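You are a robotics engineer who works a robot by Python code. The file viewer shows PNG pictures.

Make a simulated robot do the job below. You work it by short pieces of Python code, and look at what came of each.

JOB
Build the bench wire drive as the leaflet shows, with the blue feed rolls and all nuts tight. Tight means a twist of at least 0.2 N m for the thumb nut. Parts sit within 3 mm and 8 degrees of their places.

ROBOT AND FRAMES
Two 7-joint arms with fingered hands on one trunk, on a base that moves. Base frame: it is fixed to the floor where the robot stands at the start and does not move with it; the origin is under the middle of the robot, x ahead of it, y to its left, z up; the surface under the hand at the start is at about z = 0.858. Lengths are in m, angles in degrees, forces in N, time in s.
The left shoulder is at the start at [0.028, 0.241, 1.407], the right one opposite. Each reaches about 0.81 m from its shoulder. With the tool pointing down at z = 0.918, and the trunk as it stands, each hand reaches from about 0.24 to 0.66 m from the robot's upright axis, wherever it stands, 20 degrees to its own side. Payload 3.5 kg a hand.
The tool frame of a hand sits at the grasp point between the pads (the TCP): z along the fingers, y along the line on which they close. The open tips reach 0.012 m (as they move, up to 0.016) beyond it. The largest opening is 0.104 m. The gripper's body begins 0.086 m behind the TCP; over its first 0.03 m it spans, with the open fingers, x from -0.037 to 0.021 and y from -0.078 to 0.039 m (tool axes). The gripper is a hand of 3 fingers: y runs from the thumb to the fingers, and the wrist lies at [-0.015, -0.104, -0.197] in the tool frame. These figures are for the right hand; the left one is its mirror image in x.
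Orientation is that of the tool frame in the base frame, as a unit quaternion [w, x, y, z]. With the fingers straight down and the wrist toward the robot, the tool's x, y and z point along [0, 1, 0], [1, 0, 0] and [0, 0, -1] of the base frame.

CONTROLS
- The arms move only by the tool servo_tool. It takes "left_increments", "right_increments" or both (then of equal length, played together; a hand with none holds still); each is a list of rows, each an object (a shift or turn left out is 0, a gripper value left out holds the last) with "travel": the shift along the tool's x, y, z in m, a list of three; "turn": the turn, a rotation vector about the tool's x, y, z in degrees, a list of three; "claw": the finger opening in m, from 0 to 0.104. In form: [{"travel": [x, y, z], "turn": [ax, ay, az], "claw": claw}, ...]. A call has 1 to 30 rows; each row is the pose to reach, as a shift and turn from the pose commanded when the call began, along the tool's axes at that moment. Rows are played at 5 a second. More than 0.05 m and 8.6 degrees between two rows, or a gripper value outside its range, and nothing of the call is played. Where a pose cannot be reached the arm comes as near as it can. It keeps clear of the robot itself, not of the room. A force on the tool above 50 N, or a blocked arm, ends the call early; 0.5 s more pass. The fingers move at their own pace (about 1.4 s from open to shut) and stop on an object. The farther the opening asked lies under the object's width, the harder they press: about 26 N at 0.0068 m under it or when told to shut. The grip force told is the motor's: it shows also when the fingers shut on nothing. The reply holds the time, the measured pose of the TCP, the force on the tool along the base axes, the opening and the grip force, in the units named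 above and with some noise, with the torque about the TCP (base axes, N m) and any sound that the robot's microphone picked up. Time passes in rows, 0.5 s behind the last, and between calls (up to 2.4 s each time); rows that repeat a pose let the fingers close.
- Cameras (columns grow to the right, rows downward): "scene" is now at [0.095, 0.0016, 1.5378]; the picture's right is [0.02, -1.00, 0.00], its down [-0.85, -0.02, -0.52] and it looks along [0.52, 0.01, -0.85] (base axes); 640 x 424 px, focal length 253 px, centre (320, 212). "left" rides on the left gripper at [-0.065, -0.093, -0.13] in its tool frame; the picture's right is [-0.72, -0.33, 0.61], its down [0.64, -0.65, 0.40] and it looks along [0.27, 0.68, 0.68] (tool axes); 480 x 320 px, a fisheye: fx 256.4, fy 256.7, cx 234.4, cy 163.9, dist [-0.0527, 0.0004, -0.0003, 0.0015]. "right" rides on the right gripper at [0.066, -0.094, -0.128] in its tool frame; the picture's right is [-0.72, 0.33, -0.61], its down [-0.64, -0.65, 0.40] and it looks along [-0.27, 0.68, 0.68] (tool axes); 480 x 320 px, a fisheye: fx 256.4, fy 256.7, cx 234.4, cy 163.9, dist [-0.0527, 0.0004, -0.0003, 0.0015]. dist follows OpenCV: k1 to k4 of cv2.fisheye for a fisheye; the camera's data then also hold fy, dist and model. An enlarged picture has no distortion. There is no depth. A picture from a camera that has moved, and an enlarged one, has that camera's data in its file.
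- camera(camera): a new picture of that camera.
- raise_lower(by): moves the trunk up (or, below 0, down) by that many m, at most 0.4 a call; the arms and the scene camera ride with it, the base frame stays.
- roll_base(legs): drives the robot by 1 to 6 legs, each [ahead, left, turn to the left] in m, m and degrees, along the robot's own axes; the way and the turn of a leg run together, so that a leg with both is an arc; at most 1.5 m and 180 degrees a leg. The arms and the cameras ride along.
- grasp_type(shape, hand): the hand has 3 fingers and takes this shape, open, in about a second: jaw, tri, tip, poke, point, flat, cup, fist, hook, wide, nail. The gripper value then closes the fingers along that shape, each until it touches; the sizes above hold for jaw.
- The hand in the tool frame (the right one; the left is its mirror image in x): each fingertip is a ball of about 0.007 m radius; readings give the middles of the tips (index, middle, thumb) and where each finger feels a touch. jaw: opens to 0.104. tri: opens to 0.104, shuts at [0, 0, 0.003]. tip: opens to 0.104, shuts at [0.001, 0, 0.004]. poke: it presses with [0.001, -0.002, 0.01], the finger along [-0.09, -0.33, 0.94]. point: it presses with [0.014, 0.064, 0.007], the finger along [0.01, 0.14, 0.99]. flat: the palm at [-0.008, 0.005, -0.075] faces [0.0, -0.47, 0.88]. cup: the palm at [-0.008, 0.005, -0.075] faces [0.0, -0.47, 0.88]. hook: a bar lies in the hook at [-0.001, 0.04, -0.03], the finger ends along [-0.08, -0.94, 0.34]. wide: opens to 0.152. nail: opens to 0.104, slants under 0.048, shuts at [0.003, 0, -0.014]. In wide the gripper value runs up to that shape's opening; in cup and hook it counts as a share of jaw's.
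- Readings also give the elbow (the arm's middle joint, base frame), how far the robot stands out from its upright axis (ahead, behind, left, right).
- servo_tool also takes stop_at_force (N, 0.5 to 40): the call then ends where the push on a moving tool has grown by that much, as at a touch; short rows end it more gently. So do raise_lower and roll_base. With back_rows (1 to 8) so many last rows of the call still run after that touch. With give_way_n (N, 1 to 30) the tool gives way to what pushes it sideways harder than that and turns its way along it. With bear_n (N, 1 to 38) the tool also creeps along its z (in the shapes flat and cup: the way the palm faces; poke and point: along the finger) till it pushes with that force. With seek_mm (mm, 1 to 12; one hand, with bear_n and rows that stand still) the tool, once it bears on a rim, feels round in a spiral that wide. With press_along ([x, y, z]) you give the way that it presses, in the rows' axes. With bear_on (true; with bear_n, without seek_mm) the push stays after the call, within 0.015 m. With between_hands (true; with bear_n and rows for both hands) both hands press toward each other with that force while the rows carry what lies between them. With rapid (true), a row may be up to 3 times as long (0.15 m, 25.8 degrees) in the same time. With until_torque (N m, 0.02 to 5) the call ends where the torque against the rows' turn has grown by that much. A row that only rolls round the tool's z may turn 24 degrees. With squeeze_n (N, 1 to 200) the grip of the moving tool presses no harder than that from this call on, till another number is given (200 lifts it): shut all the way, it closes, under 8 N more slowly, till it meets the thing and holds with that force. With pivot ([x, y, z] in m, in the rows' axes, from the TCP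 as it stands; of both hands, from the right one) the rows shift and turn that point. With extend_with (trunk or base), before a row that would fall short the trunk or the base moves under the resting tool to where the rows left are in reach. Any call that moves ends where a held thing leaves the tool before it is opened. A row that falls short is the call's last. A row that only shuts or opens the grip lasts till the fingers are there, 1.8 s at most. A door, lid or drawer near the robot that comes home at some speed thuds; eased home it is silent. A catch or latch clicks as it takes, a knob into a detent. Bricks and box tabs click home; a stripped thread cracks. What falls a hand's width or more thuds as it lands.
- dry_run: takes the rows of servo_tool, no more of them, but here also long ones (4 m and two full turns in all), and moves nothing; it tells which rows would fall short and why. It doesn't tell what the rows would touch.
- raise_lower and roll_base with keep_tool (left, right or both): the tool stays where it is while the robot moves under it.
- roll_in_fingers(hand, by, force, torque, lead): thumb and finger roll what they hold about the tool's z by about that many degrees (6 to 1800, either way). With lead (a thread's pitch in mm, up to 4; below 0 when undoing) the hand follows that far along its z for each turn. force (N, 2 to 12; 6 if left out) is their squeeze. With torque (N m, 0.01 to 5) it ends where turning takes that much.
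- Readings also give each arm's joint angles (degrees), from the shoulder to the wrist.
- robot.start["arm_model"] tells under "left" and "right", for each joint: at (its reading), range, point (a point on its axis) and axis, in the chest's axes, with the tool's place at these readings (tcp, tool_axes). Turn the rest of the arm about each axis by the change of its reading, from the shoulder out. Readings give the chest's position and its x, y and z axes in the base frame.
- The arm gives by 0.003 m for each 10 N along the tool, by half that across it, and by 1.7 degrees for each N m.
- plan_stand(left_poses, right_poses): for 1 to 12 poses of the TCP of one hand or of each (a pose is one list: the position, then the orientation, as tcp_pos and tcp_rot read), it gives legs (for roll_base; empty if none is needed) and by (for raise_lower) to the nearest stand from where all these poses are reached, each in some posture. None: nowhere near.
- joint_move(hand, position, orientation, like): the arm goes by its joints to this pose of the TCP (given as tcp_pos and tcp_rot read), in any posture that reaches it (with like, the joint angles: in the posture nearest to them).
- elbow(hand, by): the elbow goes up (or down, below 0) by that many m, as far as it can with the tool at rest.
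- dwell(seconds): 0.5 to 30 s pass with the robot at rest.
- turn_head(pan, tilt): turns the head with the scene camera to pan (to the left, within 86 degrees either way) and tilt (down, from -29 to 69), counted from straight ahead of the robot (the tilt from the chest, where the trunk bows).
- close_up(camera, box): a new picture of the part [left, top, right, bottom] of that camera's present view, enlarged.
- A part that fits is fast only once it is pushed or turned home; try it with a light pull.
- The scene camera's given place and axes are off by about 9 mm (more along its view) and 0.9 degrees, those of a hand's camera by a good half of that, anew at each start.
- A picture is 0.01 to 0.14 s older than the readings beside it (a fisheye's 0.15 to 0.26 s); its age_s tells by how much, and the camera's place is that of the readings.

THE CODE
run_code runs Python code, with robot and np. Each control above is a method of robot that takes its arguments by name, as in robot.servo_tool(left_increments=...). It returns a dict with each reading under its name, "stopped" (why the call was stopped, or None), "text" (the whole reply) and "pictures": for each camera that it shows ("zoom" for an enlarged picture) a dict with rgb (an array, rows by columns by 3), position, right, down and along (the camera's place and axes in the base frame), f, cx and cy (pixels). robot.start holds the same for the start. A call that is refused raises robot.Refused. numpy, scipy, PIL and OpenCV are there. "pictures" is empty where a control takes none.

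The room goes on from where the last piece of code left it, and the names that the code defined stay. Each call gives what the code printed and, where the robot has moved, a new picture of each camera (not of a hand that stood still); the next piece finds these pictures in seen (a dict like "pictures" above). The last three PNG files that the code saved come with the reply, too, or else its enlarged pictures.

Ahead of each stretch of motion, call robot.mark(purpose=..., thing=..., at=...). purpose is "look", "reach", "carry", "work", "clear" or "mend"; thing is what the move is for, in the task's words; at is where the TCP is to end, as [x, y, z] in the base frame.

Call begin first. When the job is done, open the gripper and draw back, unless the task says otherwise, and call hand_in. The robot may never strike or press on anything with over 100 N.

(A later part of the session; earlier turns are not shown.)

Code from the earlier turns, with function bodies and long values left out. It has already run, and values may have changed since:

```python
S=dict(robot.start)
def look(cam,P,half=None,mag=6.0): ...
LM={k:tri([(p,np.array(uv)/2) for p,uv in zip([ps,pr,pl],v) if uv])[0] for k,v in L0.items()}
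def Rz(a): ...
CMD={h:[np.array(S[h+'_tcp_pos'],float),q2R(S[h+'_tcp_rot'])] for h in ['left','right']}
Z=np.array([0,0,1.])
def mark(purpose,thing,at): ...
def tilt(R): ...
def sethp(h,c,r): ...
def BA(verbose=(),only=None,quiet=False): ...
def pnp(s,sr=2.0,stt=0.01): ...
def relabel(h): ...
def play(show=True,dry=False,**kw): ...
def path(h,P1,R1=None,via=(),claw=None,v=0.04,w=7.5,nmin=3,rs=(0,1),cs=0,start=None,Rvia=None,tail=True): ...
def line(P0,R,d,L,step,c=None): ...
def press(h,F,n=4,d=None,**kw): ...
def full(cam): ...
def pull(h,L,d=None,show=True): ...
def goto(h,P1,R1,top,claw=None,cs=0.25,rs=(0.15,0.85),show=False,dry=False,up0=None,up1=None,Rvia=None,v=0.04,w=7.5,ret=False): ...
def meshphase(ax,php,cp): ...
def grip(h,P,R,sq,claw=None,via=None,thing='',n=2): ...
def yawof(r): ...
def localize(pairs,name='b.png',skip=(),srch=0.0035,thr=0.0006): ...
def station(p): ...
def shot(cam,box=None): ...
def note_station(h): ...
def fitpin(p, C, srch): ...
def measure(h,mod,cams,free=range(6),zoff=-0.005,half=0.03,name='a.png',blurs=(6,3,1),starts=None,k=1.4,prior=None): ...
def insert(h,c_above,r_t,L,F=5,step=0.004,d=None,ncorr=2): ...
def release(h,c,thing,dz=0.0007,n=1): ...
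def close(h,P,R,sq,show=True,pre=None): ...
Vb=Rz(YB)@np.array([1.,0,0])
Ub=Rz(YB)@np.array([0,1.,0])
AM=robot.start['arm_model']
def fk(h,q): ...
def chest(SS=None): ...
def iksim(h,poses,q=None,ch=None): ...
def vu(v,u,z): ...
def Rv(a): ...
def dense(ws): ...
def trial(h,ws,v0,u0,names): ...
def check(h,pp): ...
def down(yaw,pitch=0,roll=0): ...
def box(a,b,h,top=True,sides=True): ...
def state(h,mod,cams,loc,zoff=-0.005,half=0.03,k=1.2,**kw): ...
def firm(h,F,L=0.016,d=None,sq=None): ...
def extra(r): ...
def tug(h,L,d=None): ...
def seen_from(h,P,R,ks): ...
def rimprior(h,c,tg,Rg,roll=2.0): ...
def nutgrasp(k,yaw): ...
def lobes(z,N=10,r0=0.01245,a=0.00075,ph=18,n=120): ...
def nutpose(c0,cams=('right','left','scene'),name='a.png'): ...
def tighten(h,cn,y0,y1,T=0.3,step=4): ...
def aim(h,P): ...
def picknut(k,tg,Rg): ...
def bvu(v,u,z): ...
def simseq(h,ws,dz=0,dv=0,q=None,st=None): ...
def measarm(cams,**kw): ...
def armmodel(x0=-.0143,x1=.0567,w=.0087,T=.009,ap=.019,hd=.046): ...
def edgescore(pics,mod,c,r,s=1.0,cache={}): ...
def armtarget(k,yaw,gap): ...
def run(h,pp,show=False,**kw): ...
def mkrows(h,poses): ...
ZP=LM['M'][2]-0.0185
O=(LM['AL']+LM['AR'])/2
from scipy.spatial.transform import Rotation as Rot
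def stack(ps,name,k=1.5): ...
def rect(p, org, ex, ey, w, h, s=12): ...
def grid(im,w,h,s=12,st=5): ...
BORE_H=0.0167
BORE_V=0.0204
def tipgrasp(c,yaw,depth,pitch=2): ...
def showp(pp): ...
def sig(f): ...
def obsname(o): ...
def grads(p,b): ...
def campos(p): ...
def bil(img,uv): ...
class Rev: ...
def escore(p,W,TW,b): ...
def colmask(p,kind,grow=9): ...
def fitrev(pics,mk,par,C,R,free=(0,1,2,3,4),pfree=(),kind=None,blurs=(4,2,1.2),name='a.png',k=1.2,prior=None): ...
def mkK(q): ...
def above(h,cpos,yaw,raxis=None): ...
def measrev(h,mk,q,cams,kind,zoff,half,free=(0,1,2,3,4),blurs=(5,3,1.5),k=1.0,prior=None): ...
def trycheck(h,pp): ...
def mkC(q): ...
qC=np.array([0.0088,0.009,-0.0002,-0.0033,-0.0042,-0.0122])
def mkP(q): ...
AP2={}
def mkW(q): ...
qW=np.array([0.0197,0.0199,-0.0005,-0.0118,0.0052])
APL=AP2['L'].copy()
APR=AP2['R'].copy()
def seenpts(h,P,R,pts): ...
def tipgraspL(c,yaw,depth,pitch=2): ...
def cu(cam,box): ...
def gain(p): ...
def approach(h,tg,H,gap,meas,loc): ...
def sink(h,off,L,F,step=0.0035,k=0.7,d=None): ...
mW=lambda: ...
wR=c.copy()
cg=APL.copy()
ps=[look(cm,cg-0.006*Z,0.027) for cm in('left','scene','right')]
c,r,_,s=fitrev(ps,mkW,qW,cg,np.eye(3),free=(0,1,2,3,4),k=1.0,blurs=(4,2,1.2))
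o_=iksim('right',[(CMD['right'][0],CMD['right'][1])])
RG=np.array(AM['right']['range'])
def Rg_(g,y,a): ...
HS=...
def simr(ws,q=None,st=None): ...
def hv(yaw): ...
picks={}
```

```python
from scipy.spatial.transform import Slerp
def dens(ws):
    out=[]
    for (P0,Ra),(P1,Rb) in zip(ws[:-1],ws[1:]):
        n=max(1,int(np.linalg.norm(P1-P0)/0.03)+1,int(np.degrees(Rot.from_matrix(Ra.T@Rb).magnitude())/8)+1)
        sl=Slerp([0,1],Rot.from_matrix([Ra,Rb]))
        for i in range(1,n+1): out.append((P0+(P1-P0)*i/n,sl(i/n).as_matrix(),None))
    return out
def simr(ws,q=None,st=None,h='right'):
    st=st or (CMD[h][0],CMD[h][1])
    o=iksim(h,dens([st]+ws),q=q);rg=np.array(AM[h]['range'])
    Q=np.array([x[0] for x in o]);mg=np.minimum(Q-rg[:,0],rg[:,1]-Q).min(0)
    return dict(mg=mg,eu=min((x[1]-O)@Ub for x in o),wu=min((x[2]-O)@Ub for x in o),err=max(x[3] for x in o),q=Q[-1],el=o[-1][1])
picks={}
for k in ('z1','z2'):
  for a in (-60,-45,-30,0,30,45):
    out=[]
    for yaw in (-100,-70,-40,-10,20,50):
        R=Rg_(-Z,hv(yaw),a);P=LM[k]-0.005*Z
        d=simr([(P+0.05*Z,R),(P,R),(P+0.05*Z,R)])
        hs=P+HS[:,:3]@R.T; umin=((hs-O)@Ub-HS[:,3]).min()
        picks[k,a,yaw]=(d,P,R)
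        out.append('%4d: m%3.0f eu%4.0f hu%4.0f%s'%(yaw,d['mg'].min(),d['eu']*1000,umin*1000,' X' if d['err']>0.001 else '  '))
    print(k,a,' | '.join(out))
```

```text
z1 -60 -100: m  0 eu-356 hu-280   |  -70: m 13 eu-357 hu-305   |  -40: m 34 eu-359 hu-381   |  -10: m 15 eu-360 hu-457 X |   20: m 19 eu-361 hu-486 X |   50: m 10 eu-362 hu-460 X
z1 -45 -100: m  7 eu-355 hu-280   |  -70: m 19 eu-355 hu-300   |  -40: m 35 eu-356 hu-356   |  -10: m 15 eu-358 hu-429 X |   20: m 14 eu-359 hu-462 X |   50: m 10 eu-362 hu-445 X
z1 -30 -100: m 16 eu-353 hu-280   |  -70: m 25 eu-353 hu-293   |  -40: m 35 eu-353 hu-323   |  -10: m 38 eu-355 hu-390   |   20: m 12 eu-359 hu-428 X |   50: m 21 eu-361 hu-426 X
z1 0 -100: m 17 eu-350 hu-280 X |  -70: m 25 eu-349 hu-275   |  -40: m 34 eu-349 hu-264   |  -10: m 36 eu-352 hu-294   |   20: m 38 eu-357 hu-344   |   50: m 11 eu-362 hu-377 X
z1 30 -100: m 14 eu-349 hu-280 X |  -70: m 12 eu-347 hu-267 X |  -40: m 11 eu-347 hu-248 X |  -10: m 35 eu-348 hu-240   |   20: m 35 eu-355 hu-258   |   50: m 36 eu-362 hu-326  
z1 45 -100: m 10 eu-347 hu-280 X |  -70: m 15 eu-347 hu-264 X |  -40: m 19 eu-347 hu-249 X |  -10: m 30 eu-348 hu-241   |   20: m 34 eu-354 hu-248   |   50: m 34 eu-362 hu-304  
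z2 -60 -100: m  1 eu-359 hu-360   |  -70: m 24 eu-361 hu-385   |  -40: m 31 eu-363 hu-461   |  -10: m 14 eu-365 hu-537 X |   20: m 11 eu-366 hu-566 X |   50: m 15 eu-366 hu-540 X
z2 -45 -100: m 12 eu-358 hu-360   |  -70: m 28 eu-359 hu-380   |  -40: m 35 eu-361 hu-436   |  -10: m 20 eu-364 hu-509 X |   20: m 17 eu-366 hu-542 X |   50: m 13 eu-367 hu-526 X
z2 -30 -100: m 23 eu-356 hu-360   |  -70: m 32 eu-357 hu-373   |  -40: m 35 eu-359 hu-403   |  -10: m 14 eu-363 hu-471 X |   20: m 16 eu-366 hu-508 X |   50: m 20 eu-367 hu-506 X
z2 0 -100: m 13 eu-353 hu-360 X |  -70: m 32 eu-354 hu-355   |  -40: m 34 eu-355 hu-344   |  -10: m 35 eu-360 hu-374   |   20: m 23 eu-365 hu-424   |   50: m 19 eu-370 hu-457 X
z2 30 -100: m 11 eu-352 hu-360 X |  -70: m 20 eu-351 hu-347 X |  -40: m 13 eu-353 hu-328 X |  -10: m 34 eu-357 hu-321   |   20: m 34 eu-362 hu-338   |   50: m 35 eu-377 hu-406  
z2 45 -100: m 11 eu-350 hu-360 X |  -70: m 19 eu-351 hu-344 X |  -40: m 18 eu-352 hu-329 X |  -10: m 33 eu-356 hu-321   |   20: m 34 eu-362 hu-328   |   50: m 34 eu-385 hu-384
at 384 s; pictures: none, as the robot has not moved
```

```python
OBST=[('SL',bvu(-0.0315,0.0861,ZP),0.0666,0.007),('SR',bvu(-0.0315,-0.0861,ZP),0.0666,0.007),('kL',bvu(0.069,0.066,ZP),0.036,0.012),('kR',bvu(0.069,-0.066,ZP),0.036,0.012),('n5',bvu(0,0.036,ZP),0.044,0.0135),('n6',bvu(0,-0.036,ZP),0.044,0.0135),('n2',LM['n2']-0.022*Z,0.022,0.0135),('n4',LM['n4']-0.022*Z,0.022,0.0135)]
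def clearance(P,R):
    hs=P+HS[:,:3]@R.T;best=(9,None)
    for nm,b,h,r in OBST:
        dz=np.maximum(0,hs[:,2]-b[2]-h);dr=np.maximum(0,np.linalg.norm(hs[:,:2]-b[:2],axis=1)-r)
        d=(np.hypot(dz,dr)-HS[:,3]).min()
        if d<best[0]:best=(d,nm)
    return best,(hs[:,2]-HS[:,3]).min()
def yroll(b): return np.cos(np.radians(b))*Vb+np.sin(np.radians(b))*Z
print('LEFT')
for a,yaw in ((-60,-55),(-50,-55),(-45,-55),(-35,-55)):
  Rp=Rg_(-Z,hv(yaw),a);Pp=LM['z1']-0.005*Z
  for b in (-30,-15,0,15,30):
    R=Rg_(-Ub,yroll(b),a);P=bvu(BORE_V,0.107,ZP+BORE_H)
    mid=Slerp([0,1],Rot.from_matrix([Rp,R]))(0.6).as_matrix()
    d=simr([(Pp+0.05*Z,Rp),(Pp,Rp),(Pp+0.06*Z,Rp),(bvu(0.09,0.0,1.01),mid),(P+0.045*Ub+0.04*Z,R),(P+0.04*Ub,R),(P,R)])
    cl,zm=clearance(P,R)
    print(a,b,'mg',np.round(d['mg']),'err %.4f'%d['err'],'q',np.round(d['q']),'el',np.round(d['el'],2),'clear %.0f %s zmin %.3f'%(cl[0]*1000,cl[1],zm),'rot %.0f'%np.degrees(Rot.from_matrix(Rp.T@R).magnitude()))
print('RIGHT')
for a,yaw in ((0,-10),(20,-10),(30,-10),(45,-10),(45,20)):
  Rp=Rg_(-Z,hv(yaw),a);Pp=LM['z2']-0.005*Z
  for b in (-30,-15,0,15):
    R=Rg_(Ub,yroll(b),a);P=bvu(BORE_V,-0.107,ZP+BORE_H)
    d=simr([(Pp+0.05*Z,Rp),(Pp,Rp),(Pp+0.06*Z,Rp),(P-0.04*Ub,R),(P,R)])
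    cl,zm=clearance(P,R);hs=P-0.04*Ub+HS[:,:3]@R.T
    print(a,yaw,b,'mg',np.round(d['mg']),'err %.4f'%d['err'],'eu %.0f hu %.0f'%(d['eu']*1000,((hs-O)@Ub-HS[:,3]).min()*1000),'el',np.round(d['el'],2),'clear %.0f %s zmin %.3f'%(cl[0]*1000,cl[1],zm))
```

```text
LEFT
-60 -30 mg [ 78.   0.  47.  33. 102.   4. 112.] err 0.0717 q [  62.  -22.  -82.   43.   37. -100.   48.] el [ 0.31 -0.02  1.2 ] clear 26 SL zmin 0.916 rot 112
-60 -15 mg [ 78.   0.  37.  33. 104.   5.  97.] err 0.0602 q [  51.  -18.  -75.   60.   11. -106.   54.] el [ 0.29 -0.04  1.15] clear 25 SL zmin 0.920 rot 105
-60 0 mg [ 77.   0.  57.  33. 117.   5. 102.] err 0.0201 q [  51.  -15.  -86.   69.    4. -108.   66.] el [ 0.29 -0.05  1.14] clear 22 SL zmin 0.924 rot 99
-60 15 mg [ 69.   0.  49.  33. 103.   2.  93.] err 0.0178 q [  39.  -15.  -83.   71.  -24. -108.   66.] el [ 0.24 -0.05  1.1 ] clear 20 SL zmin 0.921 rot 94
-60 30 mg [64.  0. 54. 33. 88.  2. 98.] err 0.0336 q [  28.  -16.  -80.   67.  -50. -102.   69.] el [ 0.2  -0.03  1.08] clear 20 SL zmin 0.917 rot 91
-50 -30 mg [ 80.   1.  47.  31. 107.   3. 112.] err 0.1214 q [  67.  -22.  -99.   37.   53. -103.   53.] el [ 0.32 -0.03  1.21] clear 26 SL zmin 0.917 rot 112
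-50 -15 mg [ 80.   1.  46.  33. 125.   4. 108.] err 0.0277 q [  54.  -22.  -83.   49.   14. -109.   53.] el [ 0.29 -0.02  1.16] clear 25 SL zmin 0.920 rot 105
-50 0 mg [ 80.   0.  30.  33. 112.   1.  83.] err 0.1255 q [  53.  -23.  -92.   55.    7. -109.   64.] el [ 0.29 -0.02  1.16] clear 25 SL zmin 0.924 rot 99
-50 15 mg [ 77.   0.  55.  33. 101.   0. 103.] err 0.1100 q [  44.  -23.  -91.   56.  -16. -111.   68.] el [ 0.26 -0.01  1.13] clear 23 SL zmin 0.921 rot 94
-50 30 mg [ 69.   0.  58.  33.  88.   4. 102.] err 0.0192 q [  31.  -23.  -81.   52.  -50. -107.   69.] el [ 0.21 -0.    1.1 ] clear 23 SL zmin 0.912 rot 91
-45 -30 mg [ 81.   0.  45.  29. 104.   3. 114.] err 0.1356 q [  66.  -23. -100.   35.   50. -107.   51.] el [ 0.32 -0.02  1.2 ] clear 26 SL zmin 0.917 rot 112
-45 -15 mg [ 81.   0.  44.  33. 118.   2. 105.] err 0.0818 q [  62.  -23.  -97.   52.   30. -105.   57.] el [ 0.31 -0.02  1.19] clear 25 SL zmin 0.921 rot 105
-45 0 mg [81.  0. 20. 33. 95.  0. 76.] err 0.1196 q [  49.  -23.  -88.   50.   -2. -114.   58.] el [ 0.27 -0.01  1.15] clear 25 SL zmin 0.925 rot 99
-45 15 mg [ 81.   0.  59.  33. 101.   2. 109.] err 0.1263 q [  41.  -23.  -88.   55.  -22. -111.   63.] el [ 0.25 -0.01  1.12] clear 24 SL zmin 0.921 rot 94
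-45 30 mg [ 75.   0.  60.  33.  88.   2. 103.] err 0.0283 q [  30.  -23.  -81.   53.  -50. -106.   67.] el [ 0.21 -0.    1.09] clear 24 SL zmin 0.902 rot 91
-35 -30 mg [ 83.   0.  46.  33. 112.   1. 114.] err 0.0425 q [  65.  -23.  -99.   49.   41. -103.   44.] el [ 0.32 -0.02  1.2 ] clear 26 SL zmin 0.917 rot 112
-35 -15 mg [ 83.   1.  49.  33. 128.   1. 111.] err 0.0955 q [  58.  -22.  -96.   53.   21. -108.   51.] el [ 0.3  -0.02  1.18] clear 25 SL zmin 0.921 rot 105
-35 0 mg [ 83.   1.  50.  33.  96.   0. 108.] err 0.1744 q [  31.  -22.  -69.   53.  -42. -114.   33.] el [ 0.22 -0.01  1.1 ] clear 25 SL zmin 0.925 rot 99
-35 15 mg [ 83.   0.  59.  33. 107.   1. 114.] err 0.0395 q [  36.  -23.  -82.   54.  -36. -109.   54.] el [ 0.23 -0.01  1.11] clear 26 SL zmin 0.905 rot 94
-35 30 mg [ 83.   0.  62.  33.  94.   5. 108.] err 0.0475 q [  32.  -23.  -85.   51.  -48. -110.   64.] el [ 0.21 -0.    1.1 ] clear 26 SL zmin 0.881 rot 91
RIGHT
0 -10 -30 mg [ 64.  33. 125.  35.  76.  44. 146.] err 0.0002 eu -360 hu -394 el [ 0.05 -0.18  1.03] clear 27 SR zmin 0.902
0 -10 -15 mg [ 64.  32. 125.  35.  66.  45. 163.] err 0.0002 eu -360 hu -394 el [ 0.06 -0.18  1.03] clear 25 SR zmin 0.897
0 -10 0 mg [ 66.  31. 125.  35.  56.  43. 153.] err 0.0002 eu -360 hu -394 el [ 0.07 -0.17  1.03] clear 25 SR zmin 0.871
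0 -10 15 mg [ 71.  30. 125.  35.  48.  35. 132.] err 0.0002 eu -360 hu -394 el [ 0.09 -0.18  1.03] clear 25 SR zmin 0.845
20 -10 -30 mg [ 69.  35. 117.  34.  93.  35. 141.] err 0.0002 eu -358 hu -387 el [ 0.08 -0.2   1.04] clear 26 SR zmin 0.915
20 -10 -15 mg [ 64.  37. 117.  34.  83.  44. 154.] err 0.0002 eu -358 hu -387 el [ 0.05 -0.2   1.04] clear 25 SR zmin 0.921
20 -10 0 mg [ 61.  38. 117.  34.  70.  44. 158.] err 0.0002 eu -358 hu -387 el [ 0.04 -0.2   1.04] clear 25 SR zmin 0.926
20 -10 15 mg [ 60.  38. 117.  34.  55.  44. 138.] err 0.0002 eu -358 hu -387 el [ 0.03 -0.2   1.04] clear 25 SR zmin 0.908
30 -10 -30 mg [ 72.  35. 112.  34. 101.  30. 140.] err 0.0002 eu -357 hu -375 el [ 0.09 -0.2   1.04] clear 26 SR zmin 0.918
30 -10 -15 mg [ 65.  39. 112.  34.  93.  40. 151.] err 0.0002 eu -357 hu -375 el [ 0.06 -0.21  1.04] clear 25 SR zmin 0.921
30 -10 0 mg [ 60.  43. 112.  34.  80.  42. 153.] err 0.0002 eu -357 hu -375 el [ 0.03 -0.22  1.04] clear 25 SR zmin 0.925
30 -10 15 mg [ 57.  43. 112.  34.  60.  42. 143.] err 0.0002 eu -360 hu -375 el [ 0.01 -0.23  1.05] clear 26 SR zmin 0.922
45 -10 -30 mg [ 77.  34. 104.  33. 114.  22. 141.] err 0.0001 eu -356 hu -347 el [ 0.12 -0.19  1.04] clear 26 SR zmin 0.917
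45 -10 -15 mg [ 68.  38. 104.  33. 108.  33. 146.] err 0.0001 eu -356 hu -347 el [ 0.07 -0.21  1.04] clear 25 SR zmin 0.921
45 -10 0 mg [ 60.  38. 104.  33. 101.  39. 147.] err 0.0001 eu -356 hu -347 el [ 0.03 -0.24  1.05] clear 25 SR zmin 0.925
45 -10 15 mg [ 57.  38. 104.  33.  83.  39. 147.] err 0.0001 eu -397 hu -347 el [ 0.01 -0.29  1.08] clear 24 SR zmin 0.921
45 20 -30 mg [ 76.  41. 111.  34. 108.  28. 136.] err 0.0000 eu -362 hu -347 el [ 0.11 -0.22  1.05] clear 26 SR zmin 0.917
45 20 -15 mg [ 68.  46. 111.  34. 105.  44. 142.] err 0.0000 eu -362 hu -347 el [ 0.07 -0.24  1.05] clear 25 SR zmin 0.921
45 20 0 mg [ 60.  50. 111.  34.  99.  46. 150.] err 0.0001 eu -362 hu -347 el [ 0.03 -0.26  1.06] clear 25 SR zmin 0.925
45 20 15 mg [ 56.  51. 111.  34.  84.  46. 162.] err 0.0001 eu -386 hu -347 el [ 0.01 -0.28  1.08] clear 24 SR zmin 0.921
at 384 s; pictures: none, as the robot has not moved
```

```python
def quat(R):
    q=Rot.from_matrix(R).as_quat(); return [float(q[3]),float(q[0]),float(q[1]),float(q[2])]
def pose(P,R): return [float(x) for x in P]+quat(R)
PLb=bvu(BORE_V,0.107,ZP+BORE_H)
for a in (-45,-60,-70):
    R=Rg_(-Ub,Vb,a);Rp=Rg_(-Z,hv(-50),a)
    r=robot.plan_stand(right_poses=[pose(PLb+0.045*Ub,R),pose(PLb,R)])
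    r2=robot.plan_stand(right_poses=[pose(LM['z1']-0.005*Z,Rp),pose(PLb+0.045*Ub,R),pose(PLb,R)])
    print(a,r['text'][:200],'||',r2['text'][:200])
tc,Rc=chest(S) if chest.__defaults__ is None else chest()
print(tc,Rc)
def simsh(ws,du=0,dv=0,dz=0,dyaw=0,q=None,st=None,h='right'):
    st=st or (CMD[h][0],CMD[h][1])
    B=np.array([0.062,0.120,0]);Q_=Rz(dyaw);sh=du*Ub+dv*Vb+dz*Z
    T=lambda P,R:(Q_.T@(P-sh-B)+B,Q_.T@R)
    o=iksim(h,dens([st]+[T(*w) for w in ws]),q=q);rg=np.array(AM[h]['range'])
    Q=np.array([x[0] for x in o]);mg=np.minimum(Q-rg[:,0],rg[:,1]-Q).min(0)
    return dict(mg=mg,err=max(x[3] for x in o),q=Q[-1],el=Q_@(o[-1][1]-B)+B+sh,eu=min((Q_@(x[1]-B)+B+sh-O)@Ub for x in o))
for du,dv,dz,dy in ((0,0,0,0),(0,0,0.08,0),(0.1,0,0,0),(0.15,0,0,0),(0.15,0,0.08,0),(0.2,0,0,0),(0.2,0,0.08,0),(0,0,0,25),(0.1,0,0,15)):
  for a in (-45,-60,-72):
    R=Rg_(-Ub,Vb,a);Rp=Rg_(-Z,hv(-50),a);Pp=LM['z1']-0.005*Z
    mid=Slerp([0,1],Rot.from_matrix([Rp,R]))(0.6).as_matrix()
    d=simsh([(bvu(0.09,0.0,1.0),mid),(PLb+0.045*Ub+0.03*Z,R),(PLb+0.04*Ub,R),(PLb,R)],du,dv,dz,dy)
    print(du,dv,dz,dy,'a',a,'mg',np.round(d['mg']),'err %.4f'%d['err'],'q',np.round(d['q']))
```

```text
-45 legs: [[0.0, 0.075, 0.0]]
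by: -0.2 || legs: [[0.0, 0.075, 0.0]]
by: -0.2
-60 legs: [[0.0, 0.15, 0.0]]
by: 0.0 || legs: [[0.075, 0.075, 0.0]]
by: -0.1
-70 legs: []
by: -0.2 || legs: []
by: -0.2
[0.0803 0.1166 1.3304] [[ 0.9854  0.163   0.0491]
 [-0.1628  0.9866 -0.0081]
 [-0.0498 -0.      0.9988]]
0 0 0 0 a -45 mg [85.  0. 20. 27. 97.  0. 78.] err 0.1599 q [  52.  -23.  -93.   50.    6. -115.   61.]
0 0 0 0 a -60 mg [ 85.   1.  57.  27. 133.   4. 102.] err 0.0310 q [  54.  -15.  -90.   69.   10. -108.   70.]
0 0 0 0 a -72 mg [ 82.   0.  86.  27. 134.  13. 120.] err 0.0002 q [  29.  -14.  -60.   82.  -25. -100.   49.]
0 0 0.08 0 a -45 mg [ 85.   0.  48.  29. 124.   0. 102.] err 0.1706 q [  45.  -23.  -99.   35.    4. -104.   65.]
0 0 0.08 0 a -60 mg [ 81.   1.  47.  30. 124.  14.  96.] err 0.0784 q [ 40. -20. -81.  50. -10. -93.  65.]
0 0 0.08 0 a -72 mg [ 74.   1.  83.  30. 124.  25. 110.] err 0.0002 q [ 28. -14. -64.  67. -24. -88.  59.]
0.1 0 0 0 a -45 mg [ 85.   6.  80.  26. 130.   1. 128.] err 0.0001 q [  31.   -8.  -66.   79.  -34. -112.   37.]
0.1 0 0 0 a -60 mg [ 83.  12.  87.  25. 133.   5. 126.] err 0.0001 q [  26.   -3.  -59.   93.  -29. -106.   38.]
0.1 0 0 0 a -72 mg [ 78.  15.  93.  24. 132.  10. 126.] err 0.0001 q [  21.    0.  -52.  102.  -25. -100.   39.]
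0.15 0 0 0 a -45 mg [ 84.  15.  83.  26. 128.   0. 130.] err 0.0001 q [  27.   -0.  -63.   90.  -35. -111.   32.]
0.15 0 0 0 a -60 mg [ 81.  20.  89.  24. 133.   4. 128.] err 0.0002 q [  24.    5.  -56.  102.  -27. -106.   36.]
0.15 0 0 0 a -72 mg [ 75.  23.  95.  22. 131.  10. 128.] err 0.0002 q [ 19.   8. -49. 109. -21. -99.  37.]
0.15 0 0.08 0 a -45 mg [ 80.  11.  89.  29. 120.  15. 128.] err 0.0001 q [ 20.  -5. -57.  73. -43. -96.  39.]
0.15 0 0.08 0 a -60 mg [ 74.  16.  96.  30. 125.  21. 128.] err 0.0002 q [ 14.  -0. -49.  88. -37. -88.  37.]
0.15 0 0.08 0 a -72 mg [ 69.  18. 103.  31. 130.  28. 131.] err 0.0001 q [  9.   2. -41.  96. -31. -81.  36.]
0.2 0 0 0 a -45 mg [ 83.  23.  85.  25. 128.   0. 132.] err 0.0001 q [  25.    8.  -60.   98.  -34. -110.   30.]
0.2 0 0 0 a -60 mg [ 79.  28.  92.  23. 132.   5. 130.] err 0.0001 q [  21.   13.  -53.  109.  -25. -104.   34.]
0.2 0 0 0 a -72 mg [ 73.  31.  99.  21. 129.  11. 131.] err 0.0002 q [ 16.  15. -44. 115. -17. -97.  35.]
0.2 0 0.08 0 a -45 mg [ 78.  20.  91.  30. 120.  15. 130.] err 0.0001 q [ 17.   3. -54.  83. -42. -94.  36.]
0.2 0 0.08 0 a -60 mg [ 72.  23.  99.  30. 127.  23. 132.] err 0.0002 q [ 11.   7. -45.  95. -34. -86.  35.]
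0.2 0 0.08 0 a -72 mg [ 68.  25. 107.  31. 130.  29. 135.] err 0.0001 q [  7.   9. -37. 102. -26. -79.  33.]
0 0 0 25 a -45 mg [ 80.   2. 107.  19. 107.   0. 121.] err 0.0001 q [  20.  -14.  -40.   79.  -57. -113.   33.]
0 0 0 25 a -60 mg [ 72.  10. 105.  14. 119.   0. 114.] err 0.0002 q [  18.   -7.  -42.   94.  -44. -112.   40.]
0 0 0 25 a -72 mg [ 62.  15. 105.  10. 127.   2. 113.] err 0.0001 q [  15.   -1.  -41.  105.  -36. -109.   46.]
0.1 0 0 15 a -45 mg [ 79.  12. 100.  18. 111.   0. 123.] err 0.0001 q [  16.   -4.  -46.   93.  -51. -111.   27.]
0.1 0 0 15 a -60 mg [ 70.  19. 100.  13. 124.   1. 120.] err 0.0001 q [  15.    3.  -45.  106.  -38. -110.   35.]
0.1 0 0 15 a -72 mg [ 62.  24. 102.  11. 131.   4. 120.] err 0.0001 q [  12.    9.  -42.  114.  -28. -106.   41.]
at 384 s; pictures: scene
```

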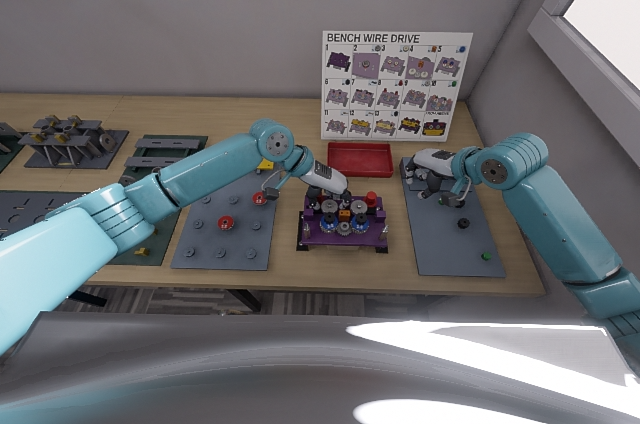

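```python
P0=CMD['left'][0].copy(); R0_=CMD['left'][1].copy()
PwL=bvu(0.10,0.20,0.995);RwL=down(-58,2)
ppl=path('left',PwL,RwL,via=[P0+0.03*Z,P0+0.05*Z,P0+0.055*Z+0.02*Ub],rs=(0.3,0.95),v=0.022,w=5)
showp(ppl); trycheck('left',ppl)
print(seenpts('left',PwL,RwL,dict(a=APL,b=APR,n5_=LM['n5'],n6_=LM['n6'],sl=LM['SL'],r1_=LM['r1'],r2_=LM['r2'],bo=PLb)))
Pg,Rg=tipgrasp(LM['c1']+0.0004*Z,-12,0.0027);Ph=Pg+0.016*Z
ppr=path('right',Ph,Rg,via=[Ph+np.array([0,0.01,0.05])],rs=(0,0.7),v=0.02,w=5,nmin=len(ppl))
showp(ppr); trycheck('right',ppr)
```

```text
[ 42.  35. 946.] -99.5 None
[ 42.  35. 955.] -99.5 None
[ 42.  36. 969.] -99.5 None
[ 45.  46. 984.] -99.5 None
[ 50.  64. 991.] -99.5 None
[ 56.  82. 994.] -98.1 None
[ 62. 101. 995.] -93.7 None
[ 69. 119. 995.] -88.8 None
[ 76. 137. 996.] -83.8 None
[ 83. 156. 996.] -78.9 None
[ 89. 172. 995.] -73.9 None
[ 94. 184. 995.] -69.0 None
[ 97. 192. 995.] -64.0 None
[ 99. 197. 995.] -59.5 None
[100. 199. 995.] -58.0 None
[100. 200. 995.] -58.0 None
[100. 200. 995.] -58.0 None
  check left: elbow u 0.439 z 1.141 ik err 0.1 end q [ 46.  42. -53. 102.  60. -59.  -3.] margin [112.  41.  83.  42.  85.  48. 131.]
{'a': [351.0, 66.0], 'b': [347.0, 26.0], 'n5_': [385.0, 48.0], 'n6_': [374.0, 10.0], 'sl': [424.0, 61.0], 'r1_': [298.0, 274.0], 'r2_': [349.0, 361.0], 'bo': [379.0, 130.0]}
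[  76. -167.  978.] 16.2 None
[  78. -173.  976.] 13.8 None
[  82. -183.  972.] 11.0 None
[  86. -196.  966.] 8.1 None
[  91. -209.  960.] 5.2 None
[  96. -222.  953.] 2.4 None
[ 100. -234.  945.] -0.5 None
[ 104. -246.  937.] -3.4 None
[ 108. -258.  928.] -6.3 None
[ 112. -268.  918.] -9.1 None
[ 115. -277.  907.] -11.4 None
[ 116. -281.  899.] -12.0 None
[ 117. -284.  892.] -12.0 None
[ 117. -285.  889.] -12.0 None
[ 117. -285.  887.] -12.0 None
[ 117. -286.  886.] -12.0 None
[ 117. -286.  886.] -12.0 None
  check right: elbow u -0.285 z 1.083 ik err 0.2 end q [ 14.  33. -15.  92.  23. -57.  19.] margin [ 80.  56. 124.  31. 127.  45. 152.]
at 384 s; pictures: none, as the robot has not moved
```

```python
n=max(len(ppl),len(ppr)); ppl+= [ppl[-1]]*(n-len(ppl)); ppr+=[ppr[-1]]*(n-len(ppr))
mark('reach','green cap',Pg)
play(left=ppl,right=ppr,show=False); print(S['stopped'],S['left_tcp_pos'],S['right_tcp_pos'],S['right_opening'])
full('left');full('right');full('scene')
```

```text
None [0.5666, 0.1872, 0.9957] [0.503, -0.2965, 0.8878] 0.0308
at 387 s; pictures: scene, right, left
```

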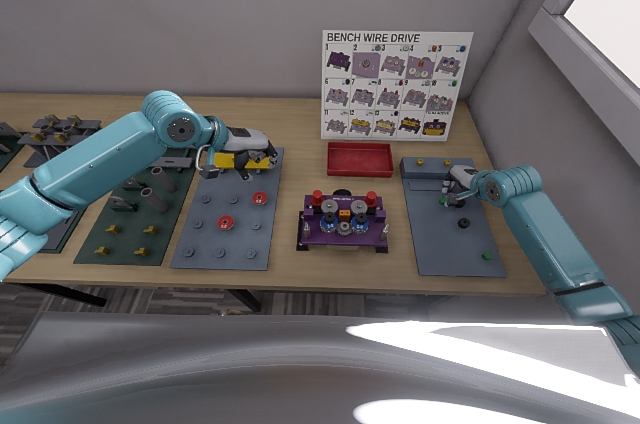

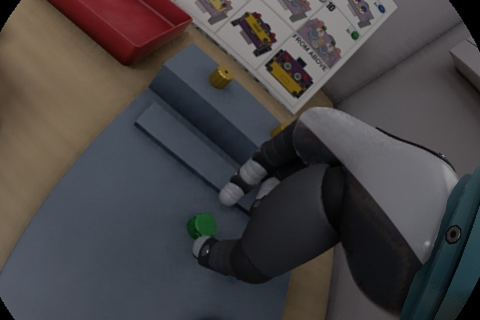

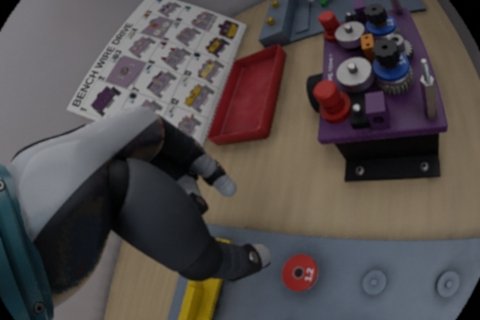

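```python
localize({'right':['c1','z1'],'left':['SL','n5','n6','r1','o3'],'scene':['SL','SR','n5','n6','z1','z2']}); relabel('right'); relabel('left')
pc=[look('right',LM['c1']-0.005*Z,0.014),look('scene',LM['c1']-0.005*Z,0.014)]
cc,_,_,s=fitrev(pc,mkC,qC,LM['c1']+0.0004*Z,np.eye(3),free=(0,1),kind='green',blurs=(3,2,1.2),name='a.png',k=1.0)
print((cc-LM['c1'])*1000,s)
def mkP2(q):
    return Rev([(0.00495,-0.007,0)],[(q[0],0),(0.00495,-0.007),(0.0199,-0.0075),(0.0197,-0.007)],[(0.00495,-0.007,0)])
for nm,ap in(('L',APL),('R',APR)):
    pp_=[look(cm,ap-0.006*Z,0.024) for cm in('left','scene')]
    c_,_,q,s=fitrev(pp_,mkP2,[0.0048],np.r_[ap[:2],ZP+0.029],np.eye(3),free=(0,1),name='b.png' if nm=='L' else None,k=1.0,blurs=(3,2,1.2))
    print(nm,np.round(np.r_[(c_-O)@Vb,(c_-O)@Ub]*1000,2),(c_-ap)*1000,s); AP2[nm+'2']=c_
pz=[look('right',LM['z1']-0.007*Z,0.016),look('scene',LM['z1']-0.007*Z,0.016),look('left',LM['z1']-0.007*Z,0.016)]
stack([gain(p) for p in pz],'c.png',1.0)
```

```text
rms mm 0.097 n 763 cost 945 dof 1707 bad: [('right', 686, 'r2', np.float64(0.48))]
right est-cmd [-0.71  0.3   0.09] [ 0.03  0.17 -0.1 ] stn rot [0.01 0.02 0.02]
left est-cmd [-0.3   1.08  1.87] [ 0.38 -0.14  0.04] stn rot [-0.06  0.02  0.02]
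[0.1858 0.0033 0.4   ] 12.773244655703518
L [41.61 35.94] [ 0.2409 -0.6241 -0.8   ] 19.908193581565868
R [ 41.99 -35.33] [ 0.3781  0.8199 -0.8   ] 21.187461114672463
at 387 s; pictures: a.png, b.png, c.png
```

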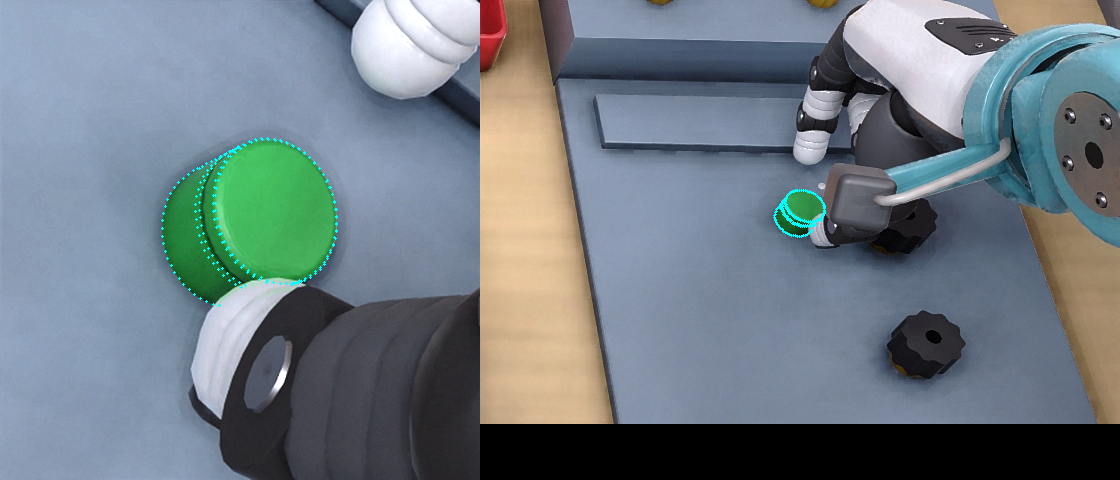

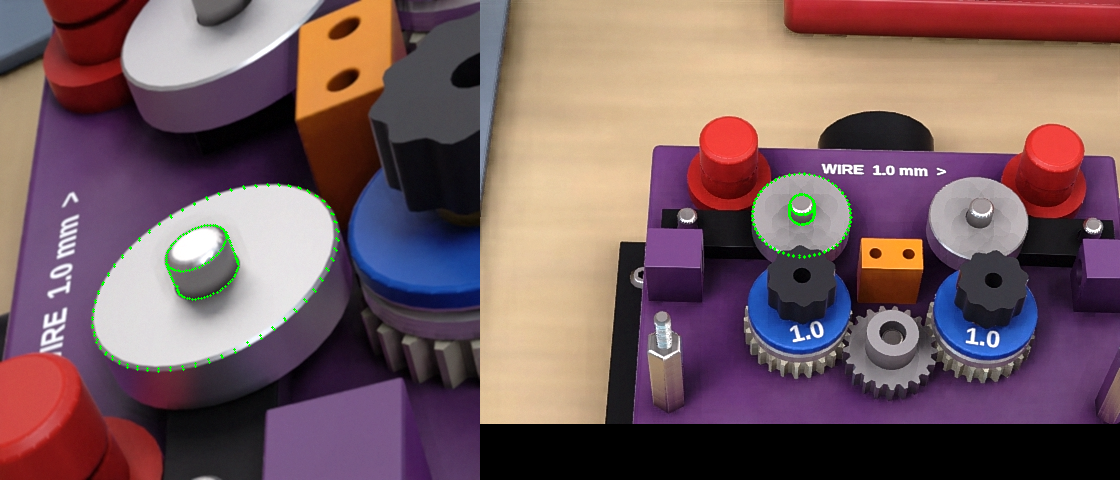

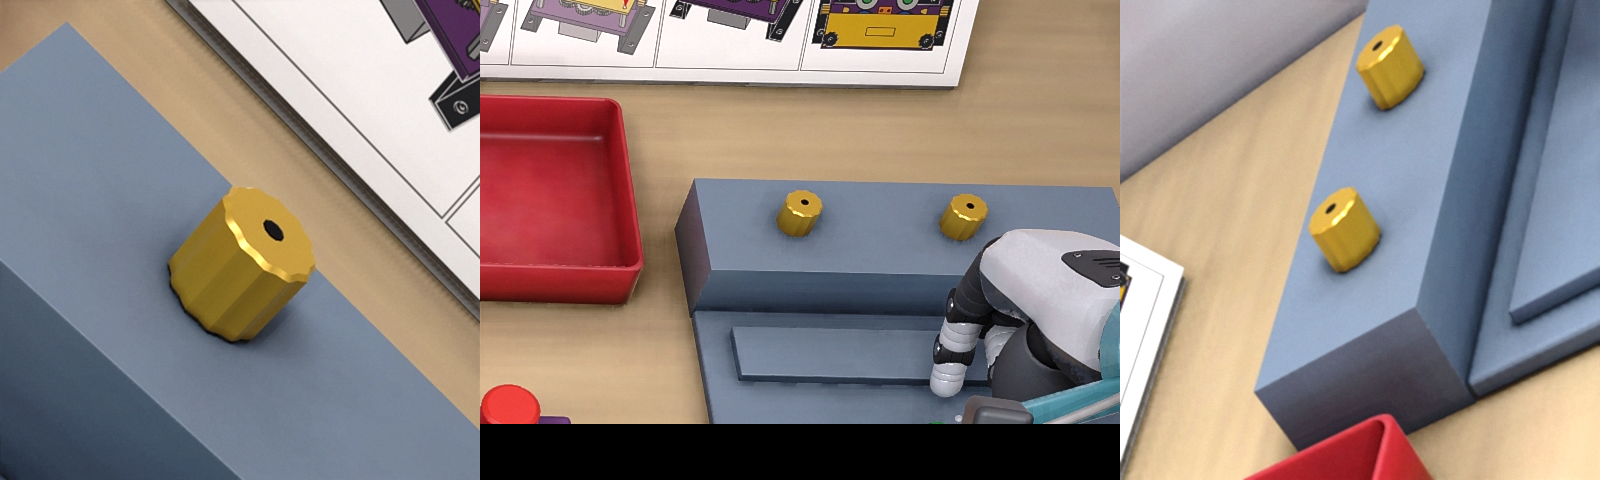

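```python
APL[:2]=AP2['L2'][:2];APR[:2]=(AP2['R2'][:2]+wR[:2])/2
CH=0.0122
Pg,Rg=tipgrasp(cc,-12,0.0026)
mark('reach','green cap',Pg)
run('right',path('right',Pg,Rg,v=0.006,nmin=5),stop_at_force=3)
print(S['stopped'],S['right_touch'])
close('right',CMD['right'][0],Rg,12)
localize({'right':['z1']}); relabel('right')
pc=[look('right',cc-0.005*Z,0.014),look('scene',cc-0.005*Z,0.014)]
c,r,_,s=fitrev(pc,mkC,qC,cc,np.eye(3),free=(0,1,3,4),kind='green',blurs=(4,2,1.2),k=1.0)
print((c-cc)*1000,tilt(r),s); sethp('right',c,r)
```

```text
check right: elbow u -0.271 z 1.079 ik err 0.0 end q [ 14.  32. -16.  89.  22. -54.  19.] margin [ 80.  55. 131.  52. 142.  58. 152.]
right 5 rows t 388.6 [0.5022, -0.2956, 0.8715] F [0.9, -0.3, 0.4] open 0.0308 0.0 []
Traceback (most recent call last):
  File "code160", line 6, in <module>
    print(S['stopped'],S['right_touch'])
                       ~^^^^^^^^^^^^^^^
KeyError: 'right_touch'
at 389 s; pictures: scene, right
```

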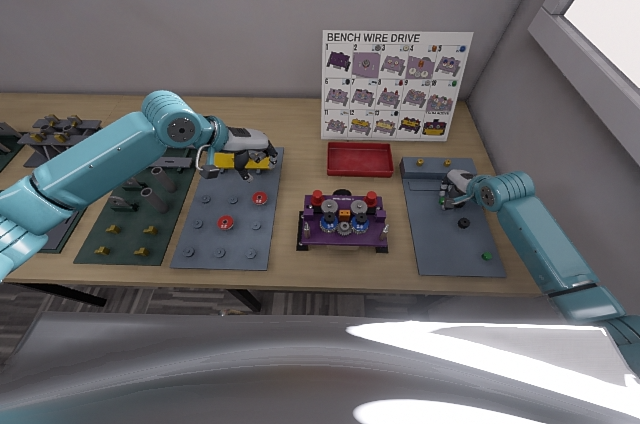

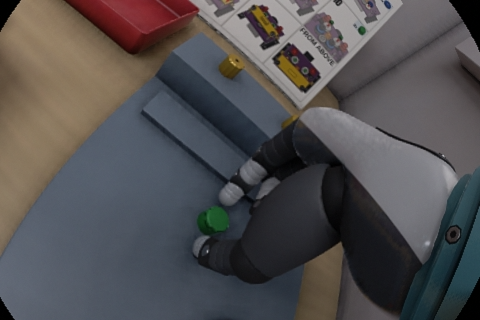

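```python
localize({'right':['c1','z1']}); relabel('right')
print((Pg-CMD['right'][0])*1000)
close('right',Pg,Rg,12)
localize({'right':['z1']}); relabel('right')
pc=[look('right',cc-0.005*Z,0.014),look('scene',cc-0.005*Z,0.014)]
c,r,_,s=fitrev(pc,mkC,qC,cc,np.eye(3),free=(0,1,3,4),kind='green',blurs=(4,2,1.2),k=1.0)
print((c-cc)*1000,tilt(r),s); sethp('right',c,r)
```

```text
rms mm 0.097 n 765 cost 955 dof 1714 bad: [('right', 686, 'r2', np.float64(0.48))]
right est-cmd [-0.63 -0.16  0.42] [ 0.02  0.26 -0.13] stn rot [ 0.   -0.02 -0.01]
[ 0.6311  0.1551 -0.4221]
grip 0.0096 6.5 F [-0.2, -0.3, 2.3] tips [[0.0003, 0.0147, 0.006], [-0.0096, -0.0051, -0.0472], [-0.0004, -0.0158, 0.0044]] touch [[-0.0005, 0.0073, 0.0053], None, [0.0018, -0.0152, 0.0092]] None
rms mm 0.097 n 766 cost 964 dof 1719 bad: [('right', 686, 'r2', np.float64(0.48))]
right est-cmd [-0.69  0.2   0.5 ] [-0.13 -0.14 -0.07] stn rot [-0.11 -0.03 -0.05]
[ 0.1651 -0.3384  0.    ] (np.float64(0.28), np.float64(-0.21)) 10.237717580108871
in hand [0.36 0.72 1.43] tilt (np.float64(2.48), np.float64(-0.24))
at 389 s; pictures: scene, right, b.png, a.png
```

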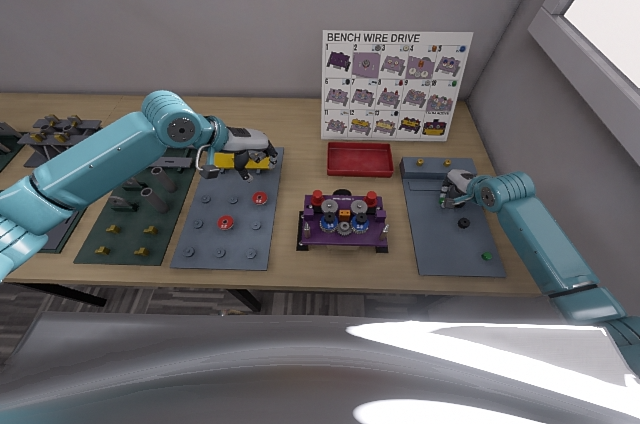

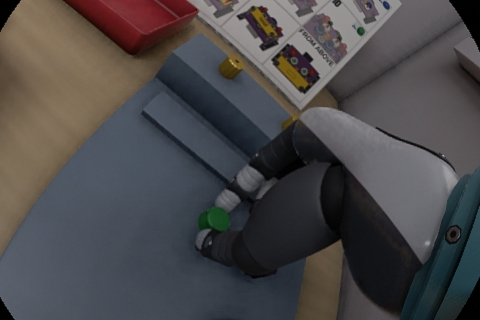

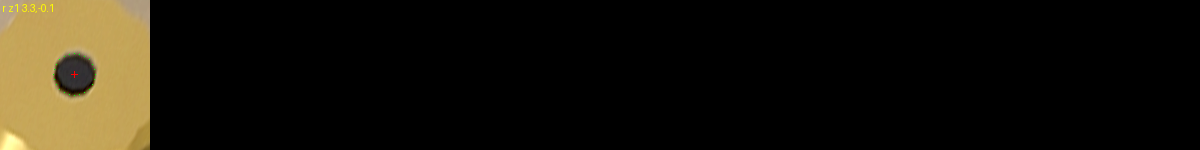

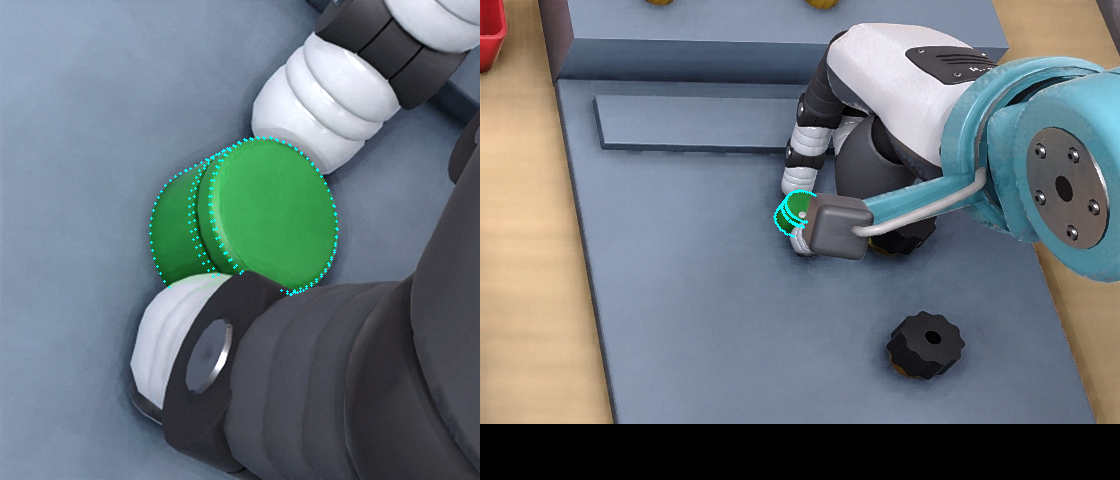

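```python
(P1,R1),rT=above('right',APL+(CH+0.004)*Z,76)
P0=CMD['right'][0].copy();R0_=CMD['right'][1].copy()
via=[P0+0.04*Z,P0+0.07*Z,bvu(0.09,-0.17,0.995),bvu(0.055,-0.04,1.0),P1+0.035*Z]
pp=[(P0+0.001*Z,R0_,None),(P0+0.003*Z,R0_,None)]+path('right',P1,R1,via=via,rs=(0.28,0.9),start=(P0+0.003*Z,R0_))
showp(pp); ok=trycheck('right',pp)
```

```text
[ 117. -285.  871.] -12.1 None
[ 117. -285.  873.] -12.1 None
[ 117. -285.  876.] -12.1 None
[ 117. -285.  884.] -12.1 None
[ 116. -283.  897.] -12.1 None
[ 114. -274.  914.] -12.1 None
[ 110. -257.  930.] -12.1 None
[ 105. -236.  944.] -12.1 None
[  99. -213.  954.] -11.9 None
[  94. -190.  963.] -9.3 None
[  88. -166.  971.] -3.3 None
[  82. -142.  977.] 3.9 None
[  76. -118.  983.] 11.1 None
[ 71. -93. 987.] 18.3 None
[ 65. -69. 990.] 25.4 None
[ 59. -44. 991.] 32.6 None
[ 53. -20. 991.] 39.8 None
[ 49.  -0. 990.] 47.0 None
[ 46.  14. 987.] 54.2 None
[ 44.  25. 982.] 61.4 None
[ 43.  31. 977.] 68.6 None
[ 42.  34. 972.] 74.0 None
[ 42.  35. 969.] 76.0 None
[ 42.  35. 967.] 76.0 None
[ 42.  35. 967.] 76.0 None
[ 42.  35. 967.] 76.0 None
  check right: elbow u -0.273 z 1.072 ik err 0.2 end q [ 39.  18. -45.  92.  63. -75. -40.] margin [ 80.  41. 102.  29. 101.  37. 132.]
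at 389 s; pictures: none, as the robot has not moved
```

```python
mark('carry','green cap',P1)
run('right',pp)
print(S['right_fingertips'],S.get('right_touch'))
LOCC={'right':['SR','n5','n6','o3','o4'],'scene':['SL','SR','n5','n6'],'left':['SL','n5','r1']}
localize(LOCC); relabel('right')
mC=lambda: measrev('right',mkC,qC,['right','scene','left'],'green',-0.006,0.016,blurs=(5,3,1.5))
c,r,ps=mC()
print('bottom off',np.round((c-CH*r[:,2]-APL)*1000,2))
```

```text
check right: elbow u -0.273 z 1.072 ik err 0.2 end q [ 39.  18. -45.  92.  63. -75. -40.] margin [ 80.  41. 102.  29. 101.  37. 132.]
right 26 rows t 394.8 [0.4824, 0.0335, 0.9675] F [-0.1, 0.1, 0.6] open 0.0102 12.2 []
[[-0.0001, 0.0127, 0.0038], [-0.0086, -0.0033, -0.058], [-0.0001, -0.0132, 0.0036]] [[-0.0004, 0.0091, 0.0037], None, [0.0002, -0.0091, 0.0026]]
rms mm 0.097 n 777 cost 984 dof 1744 bad: [('right', 686, 'r2', np.float64(0.48))]
right est-cmd [ 0.69 -0.56 -0.07] [0.26 0.01 0.1 ] stn rot [ 0.11  0.01 -0.05]
left est-cmd [ 0.45  0.07 -0.15] [ 0.04 -0.03  0.02] stn rot [-0.11 -0.01  0.04]
part [0.4826 0.0321 0.9665] moved [-0.38 -0.44  1.27] axis [-0.41  0.1  57.29] score 16.81
in hand [0.61 0.26 0.14] tilt (np.float64(2.74), np.float64(0.25))
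bottom off [ 0.4  -1.01  5.21]
at 395 s; pictures: scene, right, b.png, a.png
```

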